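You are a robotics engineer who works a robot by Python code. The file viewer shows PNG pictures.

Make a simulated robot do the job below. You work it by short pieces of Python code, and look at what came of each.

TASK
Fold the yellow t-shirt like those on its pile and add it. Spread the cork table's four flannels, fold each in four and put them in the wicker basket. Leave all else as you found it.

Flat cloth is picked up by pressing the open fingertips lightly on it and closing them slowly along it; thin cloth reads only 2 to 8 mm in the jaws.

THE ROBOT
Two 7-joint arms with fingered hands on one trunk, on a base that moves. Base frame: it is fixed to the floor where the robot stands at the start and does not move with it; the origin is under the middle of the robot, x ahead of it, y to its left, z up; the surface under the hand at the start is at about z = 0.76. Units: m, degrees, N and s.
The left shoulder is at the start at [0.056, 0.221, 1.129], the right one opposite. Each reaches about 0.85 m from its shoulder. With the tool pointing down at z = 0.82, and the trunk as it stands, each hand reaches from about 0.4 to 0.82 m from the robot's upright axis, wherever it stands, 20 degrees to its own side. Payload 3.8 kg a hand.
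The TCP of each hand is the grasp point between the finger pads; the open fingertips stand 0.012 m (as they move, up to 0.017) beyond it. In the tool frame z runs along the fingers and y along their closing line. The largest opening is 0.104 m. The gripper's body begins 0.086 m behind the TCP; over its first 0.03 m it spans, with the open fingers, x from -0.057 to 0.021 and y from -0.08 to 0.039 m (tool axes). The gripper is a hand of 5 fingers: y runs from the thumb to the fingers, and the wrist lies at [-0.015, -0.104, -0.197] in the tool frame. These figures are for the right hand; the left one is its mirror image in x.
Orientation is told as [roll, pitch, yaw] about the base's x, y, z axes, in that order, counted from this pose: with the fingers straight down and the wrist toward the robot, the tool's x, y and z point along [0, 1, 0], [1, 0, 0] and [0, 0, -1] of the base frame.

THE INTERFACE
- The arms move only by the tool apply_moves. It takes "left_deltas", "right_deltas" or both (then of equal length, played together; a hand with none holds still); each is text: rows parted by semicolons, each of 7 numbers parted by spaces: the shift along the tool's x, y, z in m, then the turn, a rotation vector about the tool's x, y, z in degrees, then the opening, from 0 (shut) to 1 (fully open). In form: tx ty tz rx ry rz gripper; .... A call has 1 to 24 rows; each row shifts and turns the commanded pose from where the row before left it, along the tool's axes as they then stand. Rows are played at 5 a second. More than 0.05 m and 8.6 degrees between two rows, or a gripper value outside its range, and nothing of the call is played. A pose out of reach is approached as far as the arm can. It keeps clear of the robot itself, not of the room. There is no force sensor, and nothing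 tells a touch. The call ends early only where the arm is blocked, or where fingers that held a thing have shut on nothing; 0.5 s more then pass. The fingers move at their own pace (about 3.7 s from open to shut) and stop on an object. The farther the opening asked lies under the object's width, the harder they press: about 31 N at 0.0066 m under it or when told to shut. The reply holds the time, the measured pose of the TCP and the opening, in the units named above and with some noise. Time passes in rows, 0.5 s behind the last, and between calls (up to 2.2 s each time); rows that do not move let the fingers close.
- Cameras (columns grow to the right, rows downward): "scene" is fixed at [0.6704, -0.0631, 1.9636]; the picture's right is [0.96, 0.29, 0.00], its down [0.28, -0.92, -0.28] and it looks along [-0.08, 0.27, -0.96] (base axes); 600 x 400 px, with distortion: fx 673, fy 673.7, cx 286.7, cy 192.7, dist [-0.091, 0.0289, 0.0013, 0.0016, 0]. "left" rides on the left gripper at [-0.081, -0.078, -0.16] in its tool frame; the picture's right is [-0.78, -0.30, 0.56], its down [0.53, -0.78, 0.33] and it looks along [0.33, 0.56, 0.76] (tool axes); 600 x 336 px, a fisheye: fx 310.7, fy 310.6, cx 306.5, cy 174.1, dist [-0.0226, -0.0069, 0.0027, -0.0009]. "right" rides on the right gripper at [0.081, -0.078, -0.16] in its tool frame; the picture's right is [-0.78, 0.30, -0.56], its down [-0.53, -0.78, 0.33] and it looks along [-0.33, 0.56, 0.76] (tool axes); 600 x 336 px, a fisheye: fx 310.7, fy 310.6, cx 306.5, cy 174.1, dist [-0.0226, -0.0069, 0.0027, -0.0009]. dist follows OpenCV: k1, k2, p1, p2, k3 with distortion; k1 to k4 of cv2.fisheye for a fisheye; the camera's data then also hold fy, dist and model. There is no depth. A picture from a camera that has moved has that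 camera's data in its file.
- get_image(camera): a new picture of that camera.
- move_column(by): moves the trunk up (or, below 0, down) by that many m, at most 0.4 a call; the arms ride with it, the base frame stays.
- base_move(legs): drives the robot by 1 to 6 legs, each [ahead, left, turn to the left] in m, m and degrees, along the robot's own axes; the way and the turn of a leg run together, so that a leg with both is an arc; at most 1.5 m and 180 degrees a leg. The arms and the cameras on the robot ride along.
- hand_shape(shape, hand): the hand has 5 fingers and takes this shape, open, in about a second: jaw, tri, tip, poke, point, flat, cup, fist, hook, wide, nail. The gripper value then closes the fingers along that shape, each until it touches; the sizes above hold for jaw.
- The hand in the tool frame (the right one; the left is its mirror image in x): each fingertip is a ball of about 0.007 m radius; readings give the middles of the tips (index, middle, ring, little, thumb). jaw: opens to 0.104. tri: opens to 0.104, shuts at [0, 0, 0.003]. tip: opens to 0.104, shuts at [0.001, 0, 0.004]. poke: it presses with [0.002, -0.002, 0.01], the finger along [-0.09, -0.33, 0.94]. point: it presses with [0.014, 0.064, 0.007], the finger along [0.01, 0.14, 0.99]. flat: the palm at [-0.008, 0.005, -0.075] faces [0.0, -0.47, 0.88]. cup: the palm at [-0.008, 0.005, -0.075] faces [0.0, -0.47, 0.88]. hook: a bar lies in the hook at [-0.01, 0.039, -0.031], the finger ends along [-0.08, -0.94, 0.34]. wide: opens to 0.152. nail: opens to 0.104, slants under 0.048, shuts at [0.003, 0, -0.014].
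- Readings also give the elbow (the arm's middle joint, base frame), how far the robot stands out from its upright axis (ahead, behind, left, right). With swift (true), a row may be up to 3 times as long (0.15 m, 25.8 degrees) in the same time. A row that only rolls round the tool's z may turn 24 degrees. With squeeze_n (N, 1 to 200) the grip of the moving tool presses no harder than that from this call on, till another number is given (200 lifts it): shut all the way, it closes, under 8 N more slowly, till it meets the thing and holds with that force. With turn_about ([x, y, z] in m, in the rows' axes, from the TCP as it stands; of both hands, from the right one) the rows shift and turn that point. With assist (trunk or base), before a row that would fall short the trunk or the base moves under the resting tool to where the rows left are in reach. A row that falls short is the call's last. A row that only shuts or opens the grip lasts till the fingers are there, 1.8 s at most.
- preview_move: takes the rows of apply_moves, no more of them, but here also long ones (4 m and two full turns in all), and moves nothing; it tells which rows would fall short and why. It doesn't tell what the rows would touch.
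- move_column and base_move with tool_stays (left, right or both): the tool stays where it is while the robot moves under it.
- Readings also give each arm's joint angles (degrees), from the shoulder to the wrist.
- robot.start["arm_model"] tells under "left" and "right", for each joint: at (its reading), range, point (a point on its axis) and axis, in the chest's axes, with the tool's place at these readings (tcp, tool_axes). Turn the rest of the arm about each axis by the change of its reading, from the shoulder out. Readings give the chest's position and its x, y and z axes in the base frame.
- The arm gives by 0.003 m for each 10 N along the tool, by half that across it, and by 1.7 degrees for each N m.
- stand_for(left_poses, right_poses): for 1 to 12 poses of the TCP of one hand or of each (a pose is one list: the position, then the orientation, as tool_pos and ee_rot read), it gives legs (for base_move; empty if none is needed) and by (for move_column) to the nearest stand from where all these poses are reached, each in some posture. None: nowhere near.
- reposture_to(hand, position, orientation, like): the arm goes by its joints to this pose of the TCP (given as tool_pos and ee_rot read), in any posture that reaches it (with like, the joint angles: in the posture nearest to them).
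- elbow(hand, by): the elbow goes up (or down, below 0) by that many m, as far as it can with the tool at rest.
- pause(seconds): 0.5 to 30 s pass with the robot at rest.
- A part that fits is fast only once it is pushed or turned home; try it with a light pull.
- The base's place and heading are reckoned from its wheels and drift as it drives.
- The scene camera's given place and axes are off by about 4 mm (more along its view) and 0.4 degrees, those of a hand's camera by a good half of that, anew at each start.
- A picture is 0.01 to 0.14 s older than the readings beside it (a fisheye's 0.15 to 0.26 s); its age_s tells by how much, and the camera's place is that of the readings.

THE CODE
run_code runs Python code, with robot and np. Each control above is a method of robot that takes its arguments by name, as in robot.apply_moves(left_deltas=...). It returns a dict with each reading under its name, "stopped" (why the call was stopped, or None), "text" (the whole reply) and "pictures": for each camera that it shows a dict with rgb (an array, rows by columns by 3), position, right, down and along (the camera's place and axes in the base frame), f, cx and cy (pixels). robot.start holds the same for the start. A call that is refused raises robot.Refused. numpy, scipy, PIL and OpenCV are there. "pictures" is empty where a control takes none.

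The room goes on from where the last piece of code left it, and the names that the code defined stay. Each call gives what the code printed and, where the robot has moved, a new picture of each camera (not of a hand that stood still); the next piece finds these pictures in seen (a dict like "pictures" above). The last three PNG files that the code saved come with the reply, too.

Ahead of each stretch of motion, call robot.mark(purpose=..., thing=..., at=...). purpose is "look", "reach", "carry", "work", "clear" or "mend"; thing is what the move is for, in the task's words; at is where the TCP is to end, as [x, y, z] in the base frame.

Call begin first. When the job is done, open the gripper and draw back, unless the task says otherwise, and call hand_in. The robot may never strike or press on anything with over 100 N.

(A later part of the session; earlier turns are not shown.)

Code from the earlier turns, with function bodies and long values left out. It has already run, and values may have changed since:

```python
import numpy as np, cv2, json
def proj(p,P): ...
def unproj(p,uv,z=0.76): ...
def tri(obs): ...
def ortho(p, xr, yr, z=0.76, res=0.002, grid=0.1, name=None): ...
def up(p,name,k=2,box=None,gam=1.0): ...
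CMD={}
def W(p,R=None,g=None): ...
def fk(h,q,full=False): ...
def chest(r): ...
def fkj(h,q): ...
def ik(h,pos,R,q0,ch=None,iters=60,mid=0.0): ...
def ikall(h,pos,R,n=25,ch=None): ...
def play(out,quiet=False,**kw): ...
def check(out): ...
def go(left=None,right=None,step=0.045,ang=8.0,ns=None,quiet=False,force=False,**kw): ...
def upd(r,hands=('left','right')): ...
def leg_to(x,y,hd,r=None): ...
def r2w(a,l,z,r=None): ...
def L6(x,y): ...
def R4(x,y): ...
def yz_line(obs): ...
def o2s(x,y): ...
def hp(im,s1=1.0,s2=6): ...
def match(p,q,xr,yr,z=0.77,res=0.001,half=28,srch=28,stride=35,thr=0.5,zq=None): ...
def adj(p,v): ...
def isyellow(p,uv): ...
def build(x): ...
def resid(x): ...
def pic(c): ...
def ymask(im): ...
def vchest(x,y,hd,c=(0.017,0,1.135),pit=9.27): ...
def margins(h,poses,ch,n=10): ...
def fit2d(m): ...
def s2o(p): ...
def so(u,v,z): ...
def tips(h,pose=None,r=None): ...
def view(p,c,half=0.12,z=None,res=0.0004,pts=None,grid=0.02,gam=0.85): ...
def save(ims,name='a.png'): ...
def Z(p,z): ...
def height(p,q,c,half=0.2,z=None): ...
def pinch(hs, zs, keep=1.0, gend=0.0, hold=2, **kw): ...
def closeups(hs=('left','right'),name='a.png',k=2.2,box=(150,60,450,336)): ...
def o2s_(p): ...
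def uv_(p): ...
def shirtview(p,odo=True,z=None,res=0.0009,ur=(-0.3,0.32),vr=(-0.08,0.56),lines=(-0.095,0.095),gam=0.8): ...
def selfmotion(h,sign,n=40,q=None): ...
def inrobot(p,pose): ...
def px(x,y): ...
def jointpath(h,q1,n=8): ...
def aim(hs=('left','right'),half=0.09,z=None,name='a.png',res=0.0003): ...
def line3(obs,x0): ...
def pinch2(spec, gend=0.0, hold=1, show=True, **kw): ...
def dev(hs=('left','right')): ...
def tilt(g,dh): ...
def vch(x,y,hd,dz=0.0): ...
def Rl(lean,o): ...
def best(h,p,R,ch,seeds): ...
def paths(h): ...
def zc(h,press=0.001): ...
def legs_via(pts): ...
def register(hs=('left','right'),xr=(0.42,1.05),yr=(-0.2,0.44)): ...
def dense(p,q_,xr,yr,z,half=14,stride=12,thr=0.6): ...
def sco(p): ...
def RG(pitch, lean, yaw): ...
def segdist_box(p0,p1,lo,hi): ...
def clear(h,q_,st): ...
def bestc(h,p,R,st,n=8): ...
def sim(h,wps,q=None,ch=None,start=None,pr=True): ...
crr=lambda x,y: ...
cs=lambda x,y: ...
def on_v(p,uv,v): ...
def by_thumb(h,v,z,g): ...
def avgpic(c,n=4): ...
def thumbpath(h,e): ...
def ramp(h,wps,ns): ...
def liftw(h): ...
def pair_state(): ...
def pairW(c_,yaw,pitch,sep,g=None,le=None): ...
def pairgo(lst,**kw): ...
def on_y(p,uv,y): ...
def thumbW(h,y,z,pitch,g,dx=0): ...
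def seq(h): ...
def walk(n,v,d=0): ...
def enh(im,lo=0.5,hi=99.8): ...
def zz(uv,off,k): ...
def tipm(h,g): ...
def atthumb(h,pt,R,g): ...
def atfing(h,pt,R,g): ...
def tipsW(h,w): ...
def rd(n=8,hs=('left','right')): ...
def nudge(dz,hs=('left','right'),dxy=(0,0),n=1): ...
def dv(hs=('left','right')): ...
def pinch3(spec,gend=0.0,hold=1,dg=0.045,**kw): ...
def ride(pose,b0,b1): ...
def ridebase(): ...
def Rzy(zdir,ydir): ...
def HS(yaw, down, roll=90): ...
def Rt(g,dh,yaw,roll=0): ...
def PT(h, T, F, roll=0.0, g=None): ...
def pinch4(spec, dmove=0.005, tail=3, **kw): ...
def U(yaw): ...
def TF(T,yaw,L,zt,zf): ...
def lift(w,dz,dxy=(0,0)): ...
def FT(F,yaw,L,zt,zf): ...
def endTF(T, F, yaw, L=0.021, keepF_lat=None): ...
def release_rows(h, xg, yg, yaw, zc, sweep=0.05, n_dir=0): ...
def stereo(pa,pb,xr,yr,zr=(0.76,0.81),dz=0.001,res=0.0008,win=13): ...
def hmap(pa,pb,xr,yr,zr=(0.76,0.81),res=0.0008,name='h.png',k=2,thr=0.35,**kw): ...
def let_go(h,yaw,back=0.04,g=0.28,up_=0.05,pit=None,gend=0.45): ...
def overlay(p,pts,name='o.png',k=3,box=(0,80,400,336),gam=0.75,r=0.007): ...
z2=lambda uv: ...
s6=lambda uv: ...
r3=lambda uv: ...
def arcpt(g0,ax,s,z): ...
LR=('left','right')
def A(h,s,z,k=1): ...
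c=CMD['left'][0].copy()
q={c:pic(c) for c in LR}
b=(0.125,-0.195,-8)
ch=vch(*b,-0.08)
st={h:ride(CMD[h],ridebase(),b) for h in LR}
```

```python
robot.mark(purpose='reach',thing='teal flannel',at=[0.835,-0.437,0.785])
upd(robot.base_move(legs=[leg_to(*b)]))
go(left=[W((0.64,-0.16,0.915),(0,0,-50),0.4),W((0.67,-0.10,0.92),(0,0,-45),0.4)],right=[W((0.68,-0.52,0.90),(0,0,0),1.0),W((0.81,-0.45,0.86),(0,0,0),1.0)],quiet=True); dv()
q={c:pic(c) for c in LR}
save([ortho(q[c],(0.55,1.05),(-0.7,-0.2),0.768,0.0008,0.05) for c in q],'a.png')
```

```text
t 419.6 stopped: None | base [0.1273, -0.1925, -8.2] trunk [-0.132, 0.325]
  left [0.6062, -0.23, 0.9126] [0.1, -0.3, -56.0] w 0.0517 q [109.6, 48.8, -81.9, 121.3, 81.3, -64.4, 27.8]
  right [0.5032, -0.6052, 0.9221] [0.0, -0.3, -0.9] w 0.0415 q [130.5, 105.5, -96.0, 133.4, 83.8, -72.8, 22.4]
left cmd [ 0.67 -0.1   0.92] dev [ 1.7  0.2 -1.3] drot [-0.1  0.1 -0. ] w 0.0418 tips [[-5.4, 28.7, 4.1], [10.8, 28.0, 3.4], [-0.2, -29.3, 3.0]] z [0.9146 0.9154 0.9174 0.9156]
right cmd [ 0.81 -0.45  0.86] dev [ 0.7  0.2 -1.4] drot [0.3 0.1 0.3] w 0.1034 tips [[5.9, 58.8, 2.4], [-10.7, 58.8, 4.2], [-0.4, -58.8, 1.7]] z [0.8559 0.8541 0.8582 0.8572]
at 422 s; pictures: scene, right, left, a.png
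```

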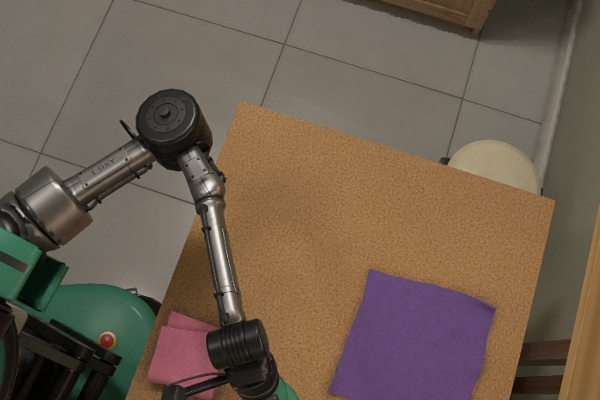

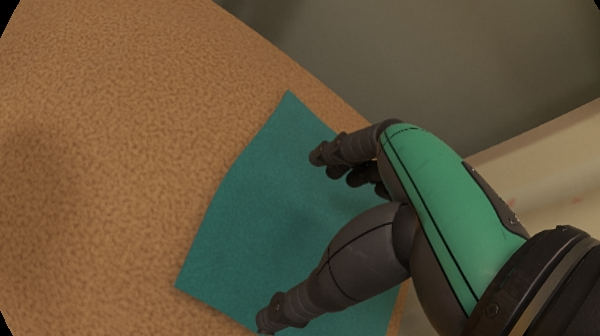

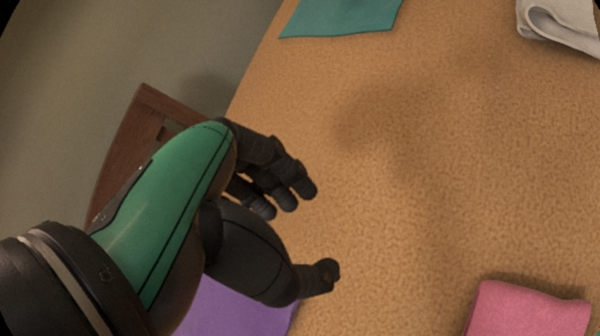

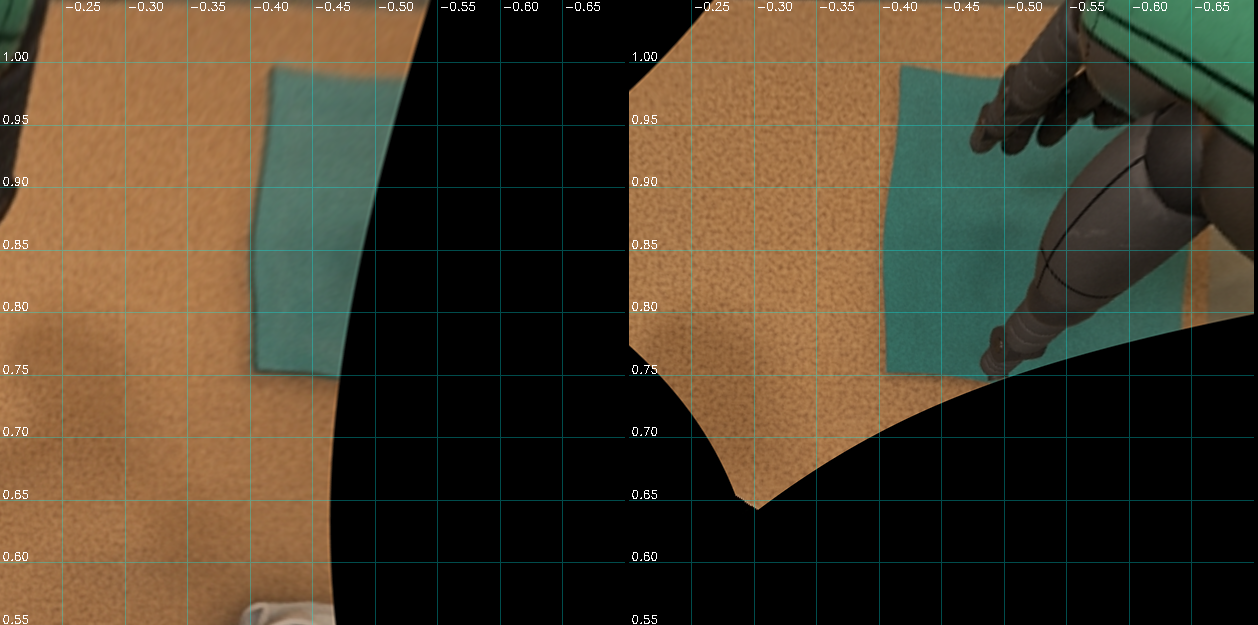

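```python
wp=PT('right',(0.776,-0.426,0.7756),(0.895,-0.430,0.7768),g=1.0)
go(right=[lift(wp,0.012),lift(wp,0.003),wp],ns=[3,1,1],quiet=True); dv(('right',))
```

```text
right cmd [ 0.8354 -0.428   0.7797] dev [ 1.6  0.2 -0.2] drot [ 0.1  0.  -0.1] w 0.1034 tips [[5.9, 58.8, 2.4], [-10.7, 58.8, 4.2], [0.0, -59.9, 2.9]] z [0.778  0.7762 0.7804 0.7757]
at 423 s; pictures: scene, right
```

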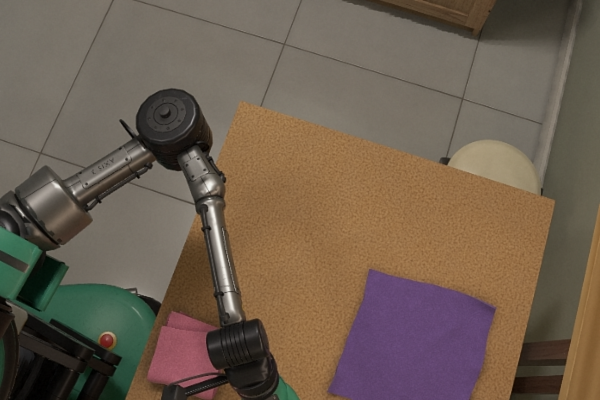

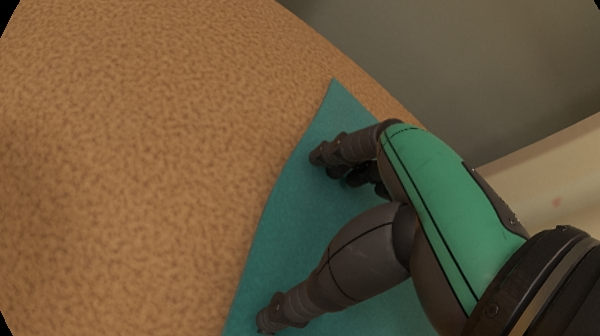

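```python
D=np.array([-0.127,0.275,0]); p0=CMD['right'][0]+[0,0,-0.0005]
robot.mark(purpose='carry',thing='teal flannel',at=(p0+D).tolist())
go(right=[W(p0+D*0.03),W(p0+D*0.4)],left=[None,W((0.675,-0.03,0.92))],ns=[1,5],quiet=True); dv(('right',))
q={c:pic(c) for c in LR}
up(q['left'],'l.png',k=3,box=(200,0,600,200),gam=0.8)
```

```text
right cmd [ 0.7846 -0.318   0.7792] dev [ 1.6 -0.5 -0.2] drot [-0.  -0.1  0.2] w 0.104 tips [[5.9, 58.8, 2.4], [-10.7, 58.8, 4.2], [0.6, -60.2, 1.1]] z [0.7776 0.7758 0.7801 0.7768]
at 425 s; pictures: scene, right, left, l.png
```

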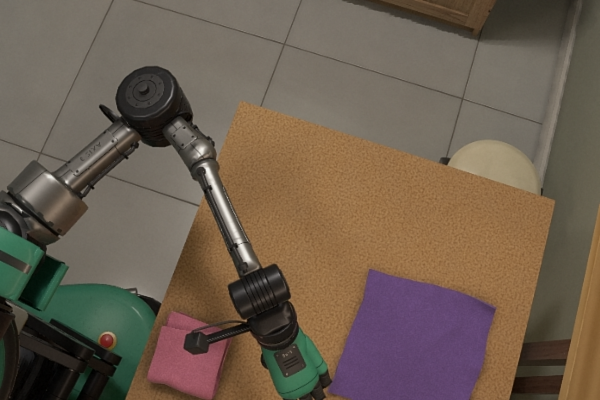

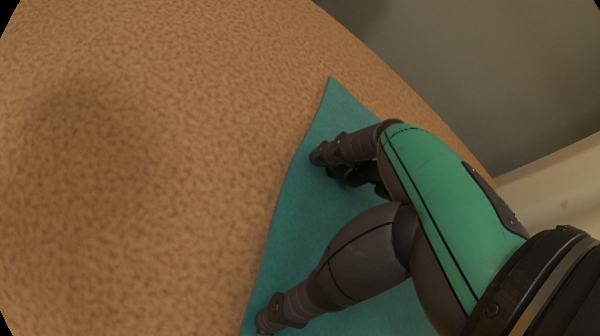

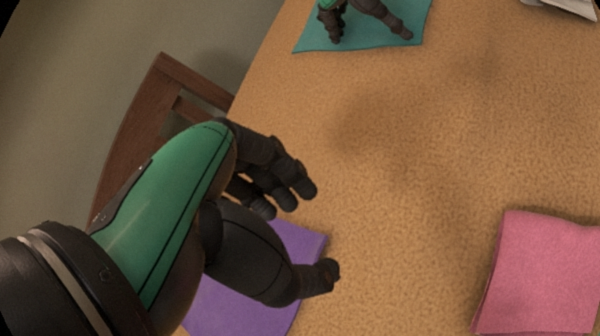

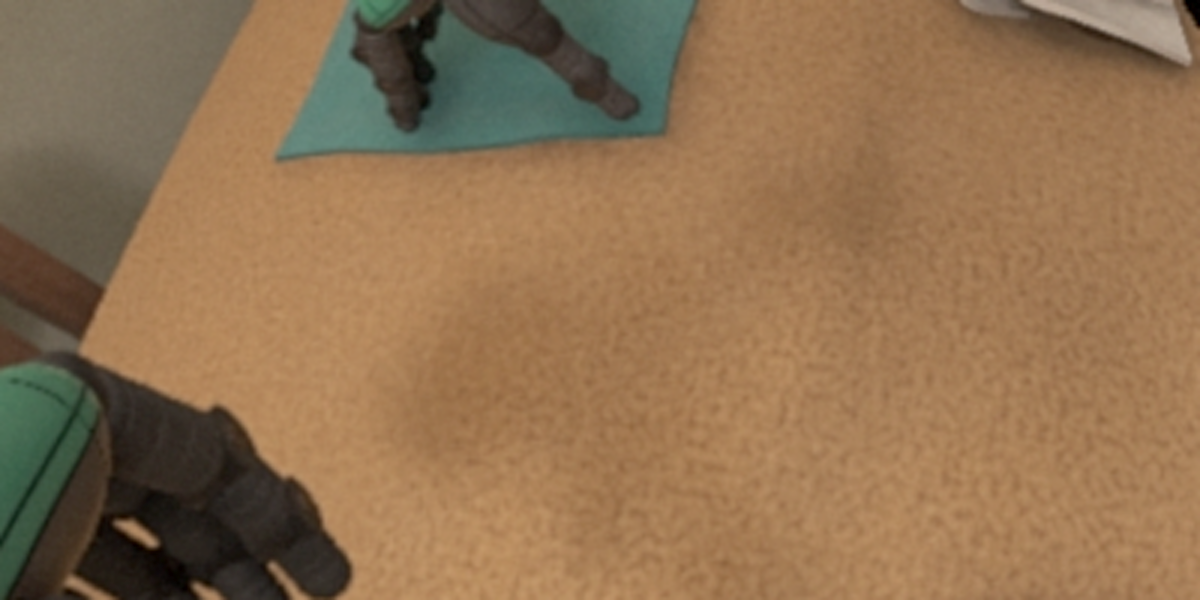

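```python
go(right=[W(p0+D*0.97),W(p0+D)],left=[W((0.69,0.06,0.92)),None],ns=[7,1],quiet=True); dv(('right',))
robot.mark(purpose='reach',thing='teal flannel',at=[0.835,-0.36,0.78])
go(right=[W(p0+D+[0,0,0.03],None,0.8),W((0.77,-0.28,0.86),(0,0,8),0.4),W((0.805,-0.355,0.88),(0,0,12),0.33)],left=[None,W((0.76,-0.04,0.90),(0,0,-28),0.35),W((0.81,-0.15,0.88),(0,0,-14),0.33)],ns=[2,3,3],quiet=True); dv()
q={c:pic(c) for c in LR}
save([view(q[c],(0.745,-0.26),half=0.17,z=0.768,res=0.0005) for c in q],'a.png')
```

```text
right cmd [ 0.7084 -0.153   0.7792] dev [ 1.4 -0.6 -0.8] drot [ 0.2 -0.1  0.1] w 0.0972 tips [[5.9, 58.8, 2.4], [-10.7, 58.8, 4.2], [-0.2, -59.2, 0.2]] z [0.7768 0.775  0.7793 0.7774]
left cmd [ 0.81 -0.15  0.88] dev [ 1.3  0.6 -1.4] drot [-0.1 -0.1  0. ] w 0.034 tips [[-6.3, 24.1, 3.9], [11.0, 23.8, 4.0], [0.2, -24.7, 3.1]] z [0.8748 0.8746 0.877  0.8755]
right cmd [ 0.805 -0.355  0.88 ] dev [1.2 0.9 0.1] drot [ 0.1 -0.1  0.2] w 0.0343 tips [[5.5, 25.1, 4.5], [-12.2, 23.6, 3.0], [0.6, -24.7, 3.1]] z [0.8755 0.8771 0.8781 0.877 ]
at 429 s; pictures: scene, right, left, a.png
```

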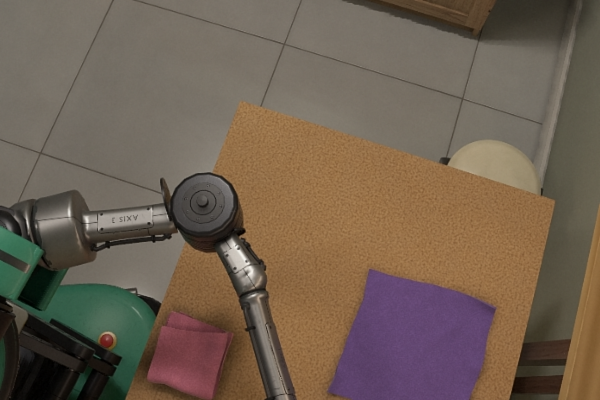

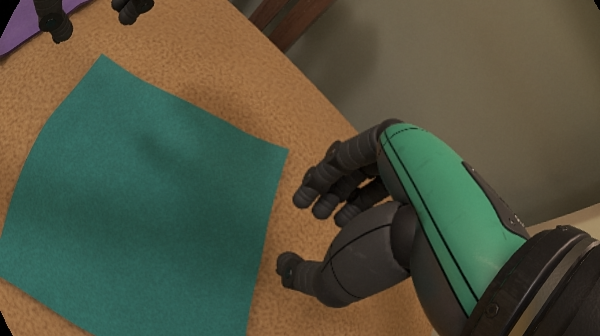

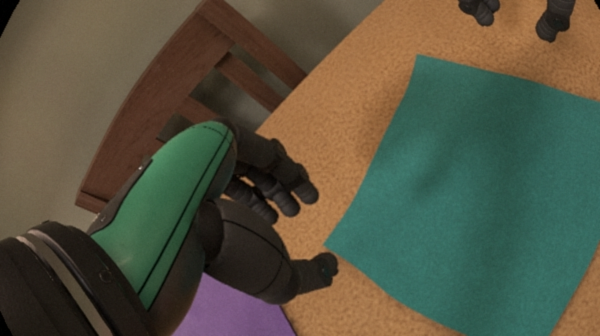

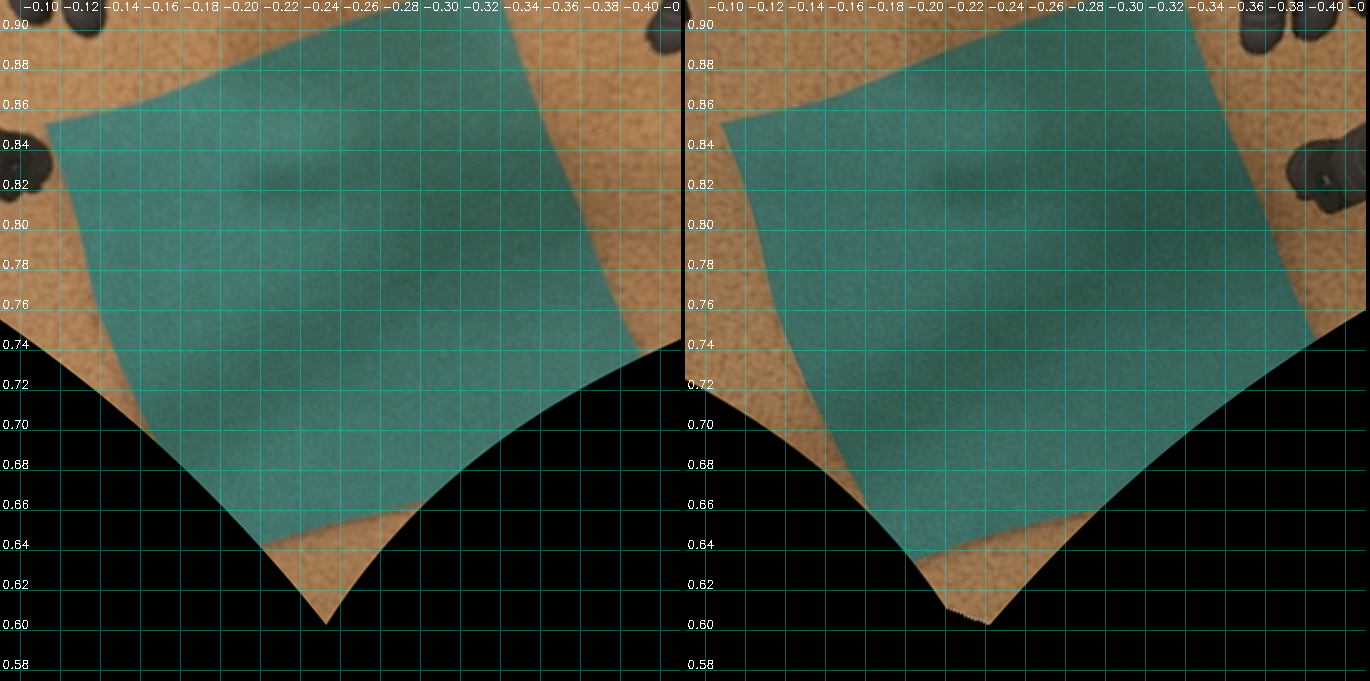

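```python
cfr=tri([(q['left'],(417,56)),(q['right'],(289,150))]); cfl=tri([(q['left'],(325,244)),(q['right'],(103,55))]); print(cfl,cfr)
FL=unproj(q['left'],(325,244),0.768)[0]; FR=unproj(q['right'],(289,150),0.768)[0]; print(FL,FR,np.linalg.norm(FR-FL))
e=(FR-FL)/np.linalg.norm(FR-FL); nd=np.degrees(np.arctan2(e[1],e[0]))+90; print(nd)
n_=U(nd)
for b in[(0.135,-0.2,10),(0.12,-0.2,14),(0.15,-0.2,5)]:
  ch=vch(*b,-0.08); print(b)
  for h,c0,yaw in(('left',FL+e*0.024,nd-14),('right',FR-e*0.024,nd+11)):
    st=ride(CMD[h],ridebase(),b)
    sim(h,[W((c0-n_*d_)*[1,1,0]+[0,0,0.785],(0,0,yaw+dy),0.3) for d_,dy in((0.03,0),(0.195,0),(0.26,-8 if h=='left' else 0))],ch=ch,start=st)
```

```text
(array([ 0.84706764, -0.11829586,  0.77826359]), [array([-0.7, -0.6]), array([-0.6,  0.7])]) (array([ 0.93798929, -0.33332527,  0.76481954]), [array([-0.6, -0.8]), array([-0.8,  0.5])])
[ 0.851249   -0.11486065  0.768     ] [ 0.93680759 -0.33316262  0.768     ] 0.23446966902540112
21.401590383395813
(0.135, -0.2, 10)
   left [ 0.832 -0.148  0.785] [101   2 -92  57  55 -65  61] err 0.000 marg 24 elbow [0.48 0.06 1.01] ymax 0.22
   left [ 0.678 -0.208  0.785] [102  10 -95  96  48 -82  88] err 0.000 marg 29 elbow [0.47 0.1  1.01] ymax 0.10
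   left [ 0.618 -0.232  0.785] [102  11 -96 107  47 -84  90] err 0.000 marg 31 elbow [0.47 0.11 1.01] ymax 0.11
   right [ 0.9   -0.322  0.785] [102  42 -93  62  92 -47  -2] err 0.000 marg 51 elbow [ 0.52 -0.53  1.02] ymax -0.49
   right [ 0.746 -0.382  0.785] [106  75 -98 108  78 -46  16] err 0.000 marg 35 elbow [ 0.41 -0.65  1.03] ymax -0.57
   right [ 0.686 -0.406  0.785] [106  87 -99 122  75 -46  17] err 0.000 marg 22 elbow [ 0.35 -0.68  1.03] ymax -0.67
(0.12, -0.2, 14)
   left [ 0.832 -0.148  0.785] [101 -11 -91  39  58 -60  52] err 0.000 marg 12 elbow [0.45 0.02 1.01] ymax 0.24
   left [ 0.678 -0.208  0.785] [103   3 -95  88  50 -79  84] err 0.000 marg 19 elbow [0.44 0.09 1.02] ymax 0.09
   left [ 0.618 -0.232  0.785] [103   5 -96 100  49 -80  86] err 0.000 marg 27 elbow [0.44 0.1  1.02] ymax 0.10
   right [ 0.9   -0.322  0.785] [102  46 -93  62  93 -47  -4] err 0.000 marg 50 elbow [ 0.52 -0.53  1.02] ymax -0.46
   right [ 0.746 -0.382  0.785] [105  80 -98 108  79 -46  14] err 0.000 marg 36 elbow [ 0.41 -0.65  1.03] ymax -0.57
   right [ 0.686 -0.406  0.785] [105  92 -99 121  76 -46  14] err 0.000 marg 23 elbow [ 0.35 -0.67  1.03] ymax -0.66
(0.15, -0.2, 5)
   left [ 0.832 -0.148  0.785] [101  14 -92  71  53 -68  68] err 0.000 marg 36 elbow [0.5  0.09 1.01] ymax 0.19
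   left [ 0.678 -0.208  0.785] [102  18 -95 104  47 -86  93] err 0.000 marg 28 elbow [0.5  0.11 1.01] ymax 0.12
   left [ 0.618 -0.232  0.785] [102  17 -95 115  46 -88  94] err 0.000 marg 27 elbow [0.5  0.11 1.01] ymax 0.11
   right [ 0.9   -0.322  0.785] [102  35 -93  61  91 -47  -2] err 0.000 marg 51 elbow [ 0.53 -0.53  1.02] ymax -0.52
   right [ 0.746 -0.382  0.785] [106  68 -99 108  77 -46  18] err 0.000 marg 36 elbow [ 0.42 -0.66  1.03] ymax -0.58
   right [ 0.686 -0.406  0.785] [106  80 -99 121  74 -46  19] err 0.000 marg 22 elbow [ 0.36 -0.69  1.03] ymax -0.68
at 429 s; pictures: none, as the robot has not moved
```

```python
b=(0.145,-0.18,6)
upd(robot.base_move(legs=[leg_to(*b)],tool_stays='both'))
FL=np.array([0.849,-0.116,0]); FR=np.array([0.937,-0.333,0]); nd=20.5; n_=U(nd); e=U(nd-90)
YW={'left':nd-14,'right':nd+11}
S0={'left':FT(FL+e*0.028-n_*0.009,YW['left'],0.047,0.7755,0.7755),'right':FT(FR-e*0.027-n_*0.009,YW['right'],0.047,0.7768,0.7768)}
w0={h:PT(h,*S0[h]) for h in LR}
go(**{h:[lift(w0[h],0.03)] for h in LR},quiet=True); dv()
q=aim(half=0.07,z=0.769)
```

```text
t 432.1 stopped: None | base [0.1435, -0.1802, 6.0] trunk [-0.132, 0.325]
  left [0.8113, -0.1542, 0.8786] [-0.3, 0.0, -14.2] w 0.034 q [106.7, 15.5, -85.3, 73.6, 65.8, -66.1, 42.3]
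  right [0.8055, -0.3592, 0.8795] [0.0, -0.2, 11.5] w 0.0343 q [117.6, 58.2, -99.0, 97.6, 73.7, -59.8, 39.4]
left cmd [ 0.827 -0.148  0.809] dev [-1.  -0.2  0.7] drot [-0.  -0.1  0. ] w 0.0323 tips [[-6.7, 22.8, 3.1], [11.4, 23.1, 4.5], [0.1, -23.7, 2.6]] z [0.807  0.8056 0.8099 0.8067]
right cmd [ 0.899  -0.3232  0.8103] dev [-1.3  0.3  0.3] drot [-0.  -0.1  0.1] w 0.032 tips [[5.8, 23.7, 3.8], [-10.7, 23.3, 4.1], [0.0, -22.7, 3.3]] z [0.8072 0.8069 0.8108 0.8069]
at 433 s; pictures: scene, right, left, a.png
```

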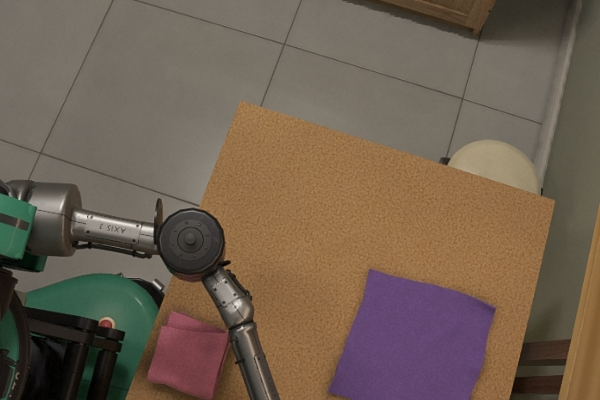

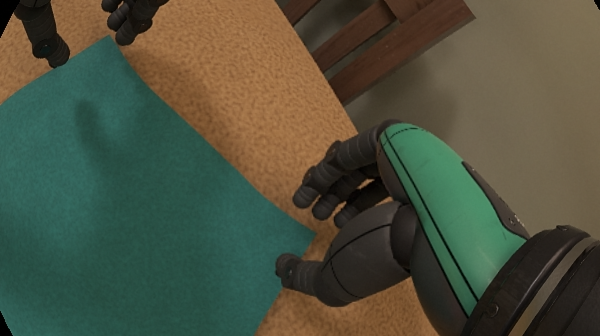

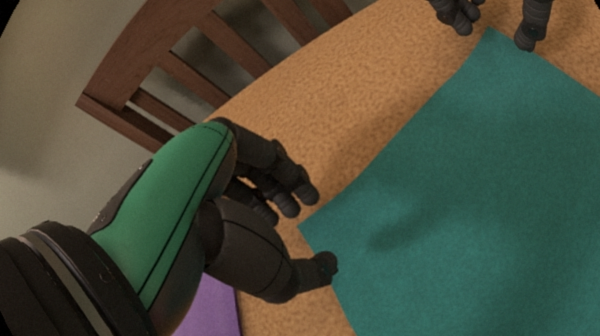

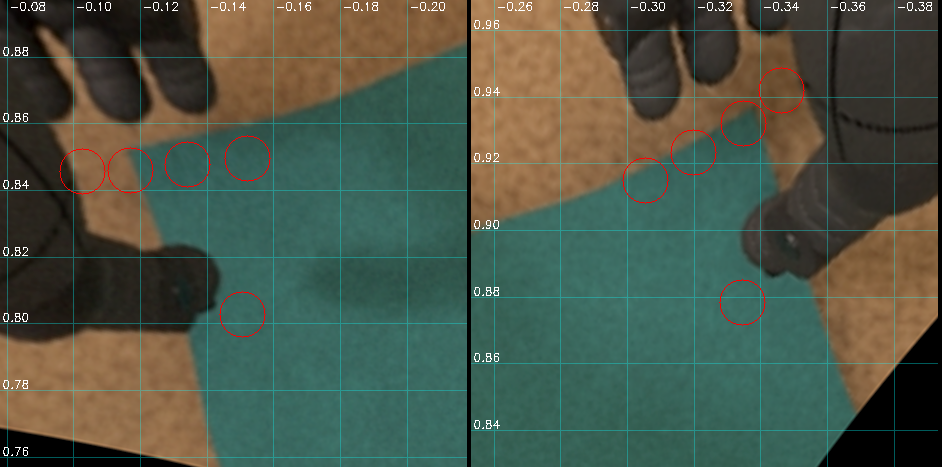

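```python
S0={'left':FT(FL+e*0.028-n_*0.007,YW['left'],0.047,0.7745,0.7745),'right':FT(FR-e*0.026-n_*0.012,YW['right'],0.047,0.7762,0.7762)}
w0={h:PT(h,*S0[h]) for h in LR}
go(**{h:[lift(w0[h],0.004),w0[h]] for h in LR},ns=[2,2],quiet=True); dv()
```

```text
left cmd [ 0.8288 -0.1473  0.778 ] dev [ 0.3 -0.2  1.2] drot [-0.  -0.1  0.1] w 0.032 tips [[-6.7, 22.8, 3.1], [11.4, 23.1, 4.5], [0.1, -23.7, 2.6]] z [0.7765 0.7751 0.7794 0.7762]
right cmd [ 0.8966 -0.3252  0.7797] dev [0.3 0.2 1.4] drot [-0.2 -0.1  0.2] w 0.0323 tips [[5.8, 23.7, 3.8], [-10.7, 23.3, 4.1], [-0.5, -24.0, 2.5]] z [0.7778 0.7775 0.7813 0.7781]
at 434 s; pictures: scene, right, left
```

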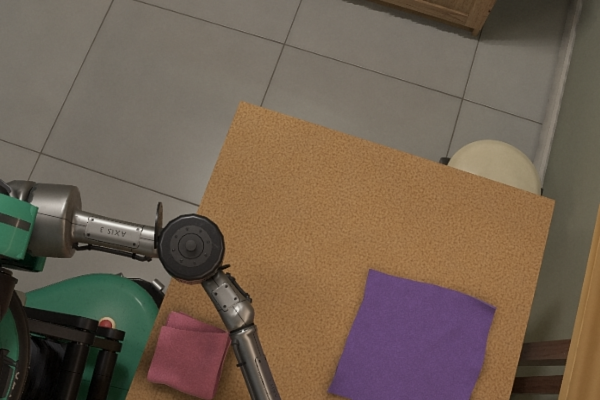

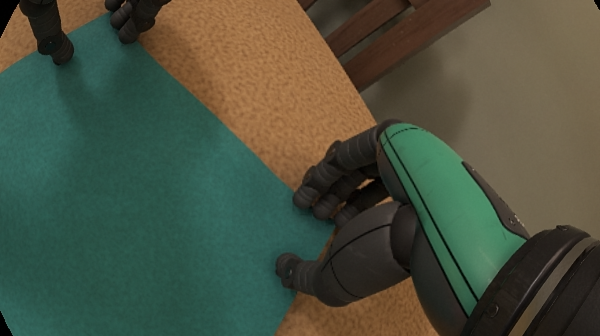

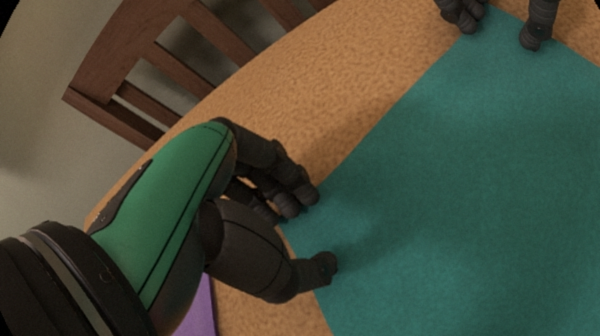

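```python
spec={}
for h,dz in(('left',-0.0008),('right',-0.0003)):
    T,F=[v+[0,0,dz] for v in S0[h]]; spec[h]=(T,F)+endTF(T,F,YW[h],0.021,nd)
robot.mark(purpose='work',thing='teal flannel',at=[0.675,-0.205,0.79])
pinch4(spec,tail=4,squeeze_n=10)
G0={h:CMD[h][0].copy() for h in LR}
NAR={'left':e*0.0015,'right':-e*0.0015}; ax=-n_
go(**{h:[A(h,0.003,0.795),A(h,0.012,0.815)] for h in LR},ns=[2,2],quiet=True); dv()
q={c:pic(c) for c in LR}
```

```text
left cmd [ 0.8181 -0.1547  0.777 ] dev [-0.   0.2  0.8] drot [ 0.3 -0.1 -0. ] w 0.0099 tips [[-5.7, 10.6, 3.4], [11.4, 10.5, 2.8], [-1.1, -7.4, 0.9]] z [0.7746 0.7752 0.7766 0.7768]
right cmd [ 0.8837 -0.3273  0.7792] dev [ 0.6 -0.1  1.1] drot [ 0.2 -0.1  0.2] w 0.0126 tips [[6.4, 12.2, 2.4], [-10.9, 12.6, 3.2], [0.9, -5.5, 0.6]] z [0.7781 0.7774 0.78   0.7796]
left cmd [ 0.8074 -0.1603  0.815 ] dev [ 0.5  0.3 -0.2] drot [-0.1  0.  -0. ] w 0.0054 tips [[-5.8, 10.5, 3.5], [10.3, 7.8, 4.4], [-1.1, -7.4, 0.9]] z [0.8116 0.8106 0.8143 0.8137]
right cmd [ 0.872  -0.3301  0.815 ] dev [ 0.3  0.2 -0.9] drot [ 0.4 -0.   0.2] w 0.0122 tips [[6.4, 12.2, 2.4], [-12.1, 12.4, 2.5], [0.9, -5.5, 0.6]] z [0.8119 0.8118 0.8137 0.8134]
at 439 s; pictures: scene, right, left
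```

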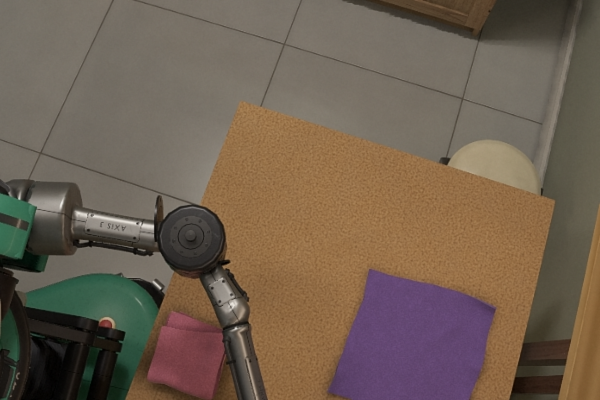

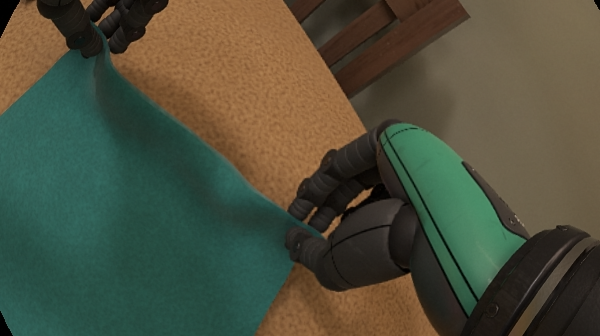

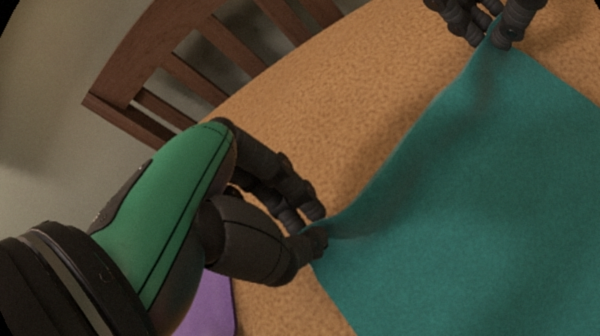

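```python
go(**{h:[A(h,0.035,0.835),A(h,0.076,0.846),A(h,0.116,0.835),A(h,0.138,0.818)] for h in LR},ns=[2,2,2,2],quiet=True); dv()
q={c:pic(c) for c in LR}
def rview(p,c,nd,half=(0.12,0.16),z=0.769,res=0.0005,pts=None,gam=0.8,grid=0.02):
    # ortho view in a frame turned by nd about c: up = along nd; labels are offsets from c
    n_=U(nd); l_=U(nd+90); a=np.arange(half[0],-half[0],-res); b_=np.arange(half[1],-half[1],-res); A_,B_=np.meshgrid(a,b_,indexing='ij')
    P=np.array([c[0],c[1],z])+A_.reshape(-1,1)*n_+B_.reshape(-1,1)*l_
    uv=proj(p,P).astype(np.float32); im=cv2.remap(np.ascontiguousarray(p['rgb']),uv[:,0].reshape(A_.shape),uv[:,1].reshape(A_.shape),cv2.INTER_CUBIC)
    im=(255*(im/255.)**gam).astype(np.uint8); ov=im.copy()
    ks=[np.arange(-int(h_/grid),int(h_/grid)+1)*grid for h_ in half]
    for x in ks[0]: r=int(round((half[0]-x)/res)); cv2.line(ov,(0,r),(im.shape[1],r),(0,255,255),1)
    for y in ks[1]: r=int(round((half[1]-y)/res)); cv2.line(ov,(r,0),(r,im.shape[0]),(0,255,255),1)
    im=cv2.addWeighted(ov,0.3,im,0.7,0)
    for x in ks[0]: cv2.putText(im,'%d'%round(x*100),(2,int(round((half[0]-x)/res))-2),0,0.38,(255,255,255),1)
    for y in ks[1]: cv2.putText(im,'%d'%round(y*100),(int(round((half[1]-y)/res))+2,10),0,0.38,(255,255,255),1)
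    if pts is not None:
        for q_ in pts:
            d=np.array(q_)[:2]-np.array(c)[:2]; cv2.circle(im,(int((half[1]-d@l_[:2])/res),int((half[0]-d@n_[:2])/res)),max(2,int(0.007/res)),(255,0,0),1)
    return im
cc=(CMD['left'][0]+CMD['right'][0])/2; print(cc)
save([rview(q[c],cc,nd,pts=[CMD[h][0] for h in LR]) for c in q],'a.png')
```

```text
left cmd [ 0.6894 -0.2044  0.818 ] dev [ 0.1 -0.1 -0.2] drot [ 0.1 -0.2 -0. ] w 0.0054 tips [[-5.8, 10.5, 3.5], [10.3, 7.8, 4.4], [-1.1, -7.4, 0.9]] z [0.8146 0.8135 0.8172 0.8167]
right cmd [ 0.7539 -0.3742  0.818 ] dev [-0.4 -0.5  0. ] drot [ 0.2 -0.2  0.2] w 0.0119 tips [[6.4, 12.2, 2.4], [-12.1, 12.4, 2.5], [0.9, -5.5, 0.6]] z [0.8158 0.8158 0.8164 0.8173]
[ 0.72165347 -0.28934269  0.818     ]
at 441 s; pictures: scene, right, left, a.png
```

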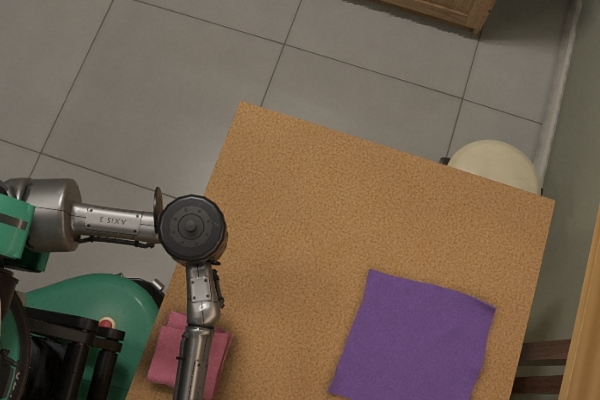

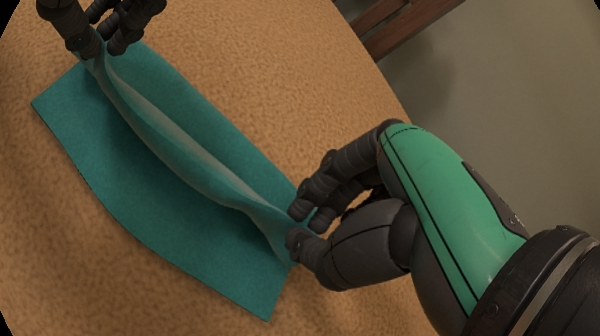

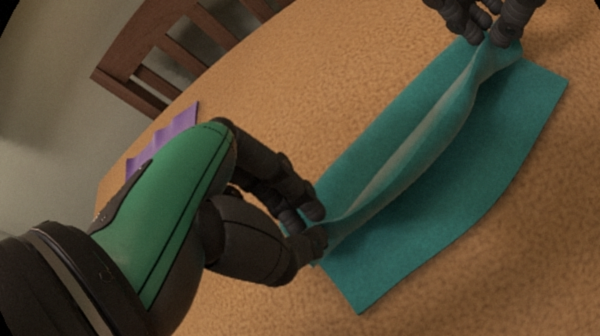

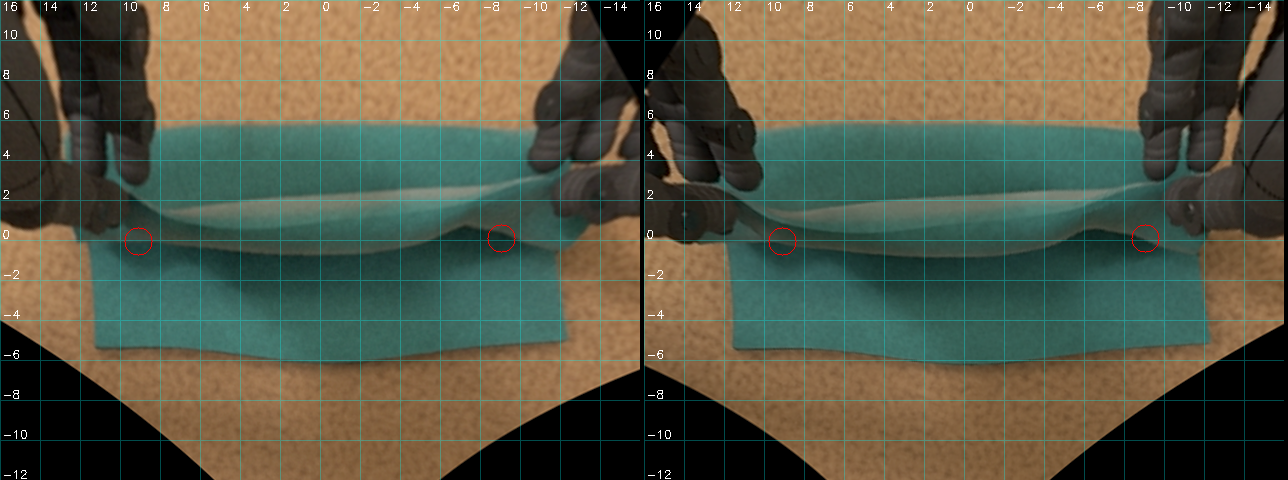

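```python
Cw={h:A(h,0.1475,0.795)[0]+e*0.004 for h in LR}
go(**{h:[W(Cw[h]),W(Cw[h]+[0,0,-0.003],None,0.25),W(Cw[h]+[0.0,0,0.001],None,0.75)] for h in LR},ns=[2,3,6],quiet=True); dv()
q={c:pic(c) for c in LR}
cc=(CMD['left'][0]+CMD['right'][0])/2
save([rview(q[c],cc,nd,z=0.773,pts=np.vstack([tips('left'),tips('right')])) for c in q],'a.png')
```

```text
left cmd [ 0.6819 -0.2115  0.796 ] dev [-0.2 -0.7  0.3] drot [ 0.1 -0.2 -0. ] w 0.0785 tips [[-6.2, 45.4, 4.1], [10.7, 45.9, 3.8], [-0.1, -47.1, 2.7]] z [0.7933 0.7935 0.7962 0.7925]
right cmd [ 0.7464 -0.3813  0.796 ] dev [0.4 0.2 0.2] drot [ 0.4 -0.1  0.2] w 0.0799 tips [[5.5, 45.7, 4.2], [-11.0, 45.0, 4.0], [-0.8, -47.2, 3.0]] z [0.7928 0.793  0.7974 0.7924]
at 444 s; pictures: scene, right, left, a.png
```

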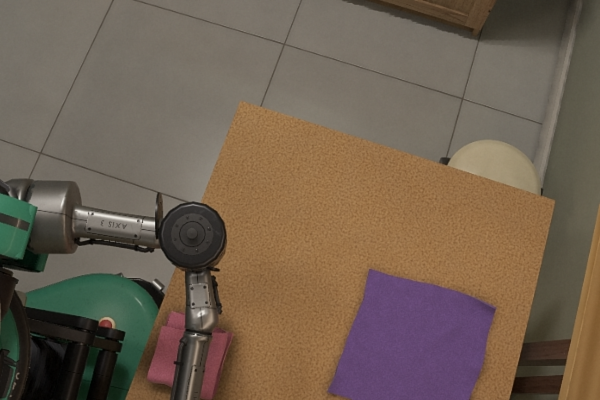

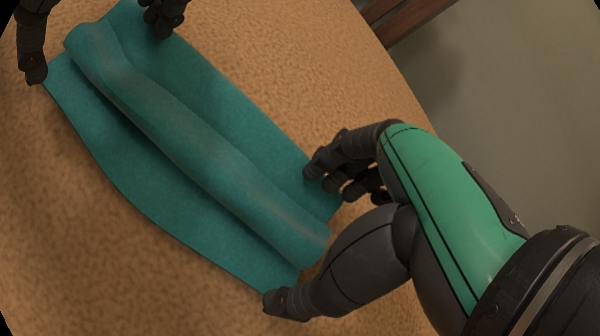

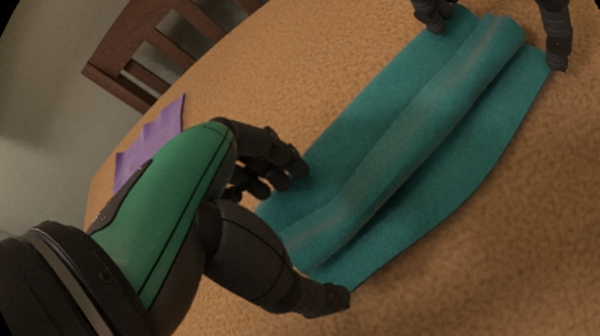

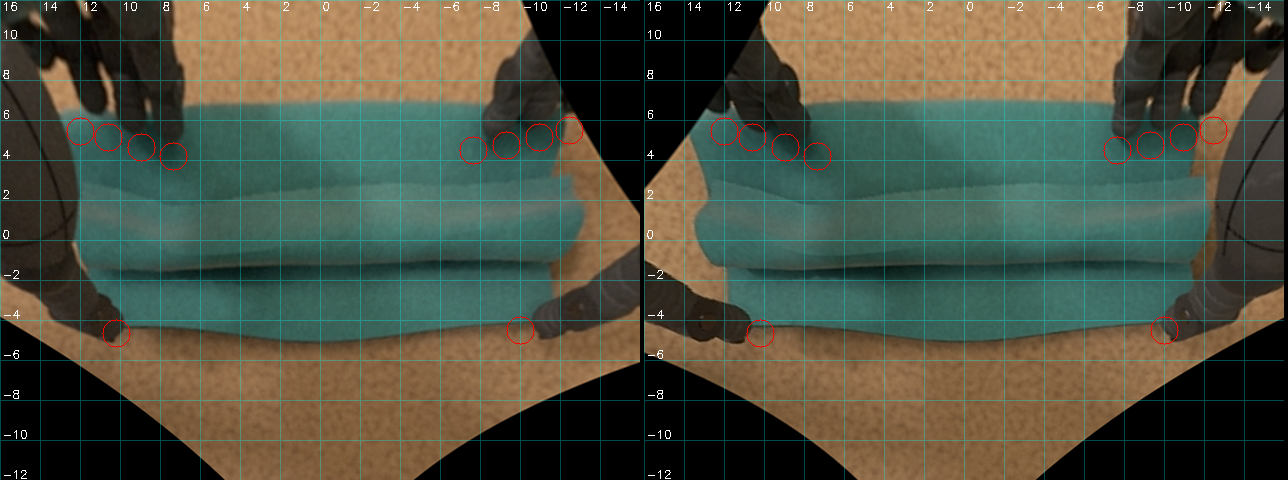

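```python
def rake_rows(h,c,n_,yaw,z,dyaw=0,back=0.041,end=-0.028):
    lat=-U(np.degrees(np.arctan2(n_[1],n_[0]))+90)*(0.011 if h=='left' else -0.008)
    P=lambda d,zz_: np.array([*(c+lat+n_*d)[:2],zz_])
    return [atfing(h,P(back,z),RG(2,0,yaw),0.75),atfing(h,P((back+end)/2,z+0.0005),RG(2,0,yaw+dyaw*0.4),0.75),atfing(h,P(end,z+0.0005),RG(2,0,yaw+dyaw),0.75),atfing(h,P(end,z+0.048),RG(0,0,yaw+dyaw*1.5),0.6)]
wl=rake_rows('left',Cw['left'],n_,YW['left'],0.7825,-8); wr=rake_rows('right',Cw['right'],n_,YW['right'],0.7855)
go(left=wl,right=wr,ns=[2,3,3,2],quiet=True); dv()
q={c:pic(c) for c in LR}
save([rview(q[c],cc,nd,z=0.771) for c in q],'a.png'); print(cc)
```

```text
left cmd [ 0.6207 -0.2304  0.8345] dev [-0.1  0.3  0.4] drot [-0.   0.2  0.1] w 0.0622 tips [[-5.7, 38.1, 4.1], [11.3, 38.9, 3.7], [0.4, -38.5, 4.0]] z [0.8308 0.8312 0.8349 0.8309]
right cmd [ 0.6831 -0.4017  0.8375] dev [ 0.1 -0.7  1. ] drot [-0.1  0.   0. ] w 0.0663 tips [[5.8, 37.4, 4.3], [-11.3, 38.7, 4.4], [0.9, -40.8, 3.1]] z [0.8343 0.8342 0.8394 0.8353]
[ 0.71415592 -0.29641635  0.796     ]
at 447 s; pictures: scene, right, left, a.png
```

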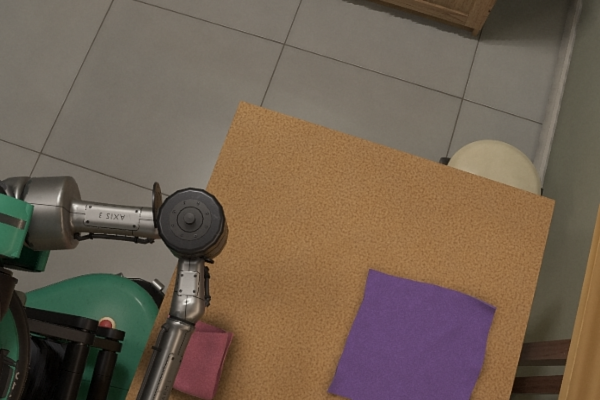

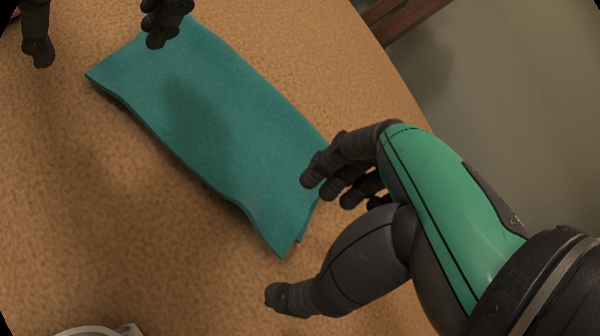

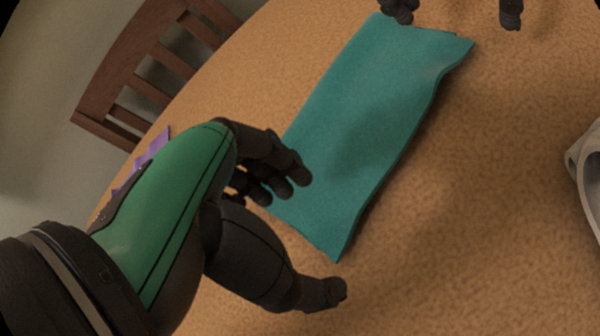

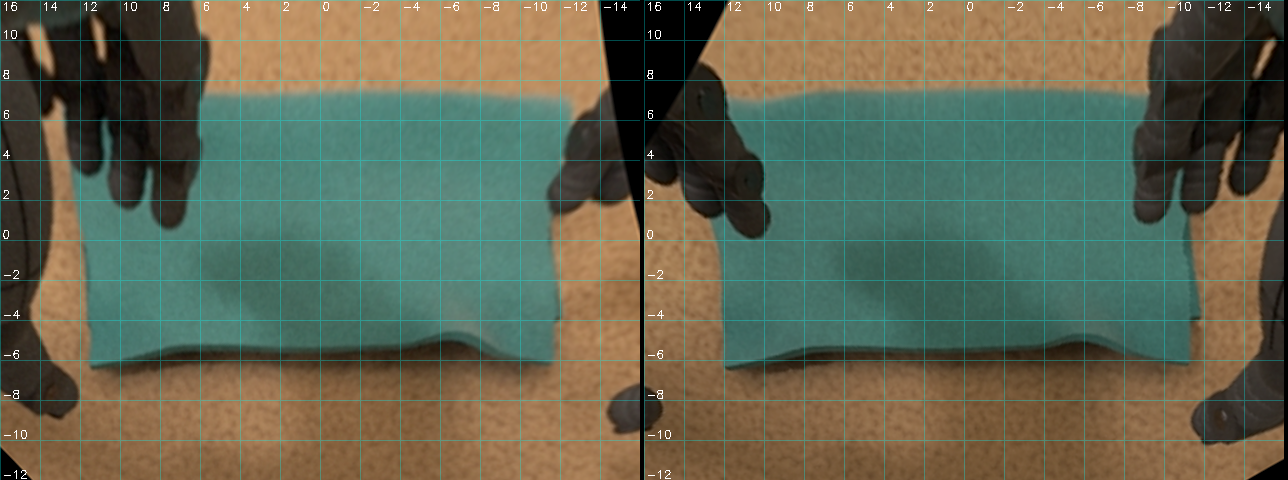

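```python
l_=U(nd+90)
def PP(a,l,z): p=cc+n_*a+l_*l; p[2]=z; return p
rows={}
for h,l,z,yaw in(('left',0.085,0.7818,nd-16),('right',-0.082,0.7842,nd+13)):
    Rk=RG(7,0,yaw); rows[h]=[atfing(h,PP(0.036,l,z+0.022),Rk,0.45),atfing(h,PP(0.038,l,z),Rk,0.45),atfing(h,PP(0.062,l,z),Rk,0.45),atfing(h,PP(0.062,l,z+0.04),RG(3,0,yaw),0.4)]
robot.mark(purpose='work',thing='teal flannel',at=rows['left'][2][0].tolist())
go(**rows,ns=[3,2,4,2],quiet=True); dv()
q={c:pic(c) for c in LR}
save([rview(q[c],cc,nd,z=0.771) for c in q],'a.png')
```

```text
left cmd [ 0.7147 -0.1998  0.8273] dev [-0.3 -0.1  0.4] drot [ 0.  -0.1 -0. ] w 0.0411 tips [[-5.6, 26.9, 4.0], [11.2, 27.6, 3.8], [-0.1, -29.1, 3.1]] z [0.8223 0.8224 0.8253 0.8261]
right cmd [ 0.7762 -0.3649  0.8297] dev [-0.1 -0.6  0.3] drot [ 0.  -0.2  0.1] w 0.0415 tips [[5.4, 28.5, 4.2], [-10.8, 27.9, 4.0], [-0.3, -29.1, 3.1]] z [0.8243 0.8246 0.8283 0.8284]
at 449 s; pictures: scene, right, left, a.png
```

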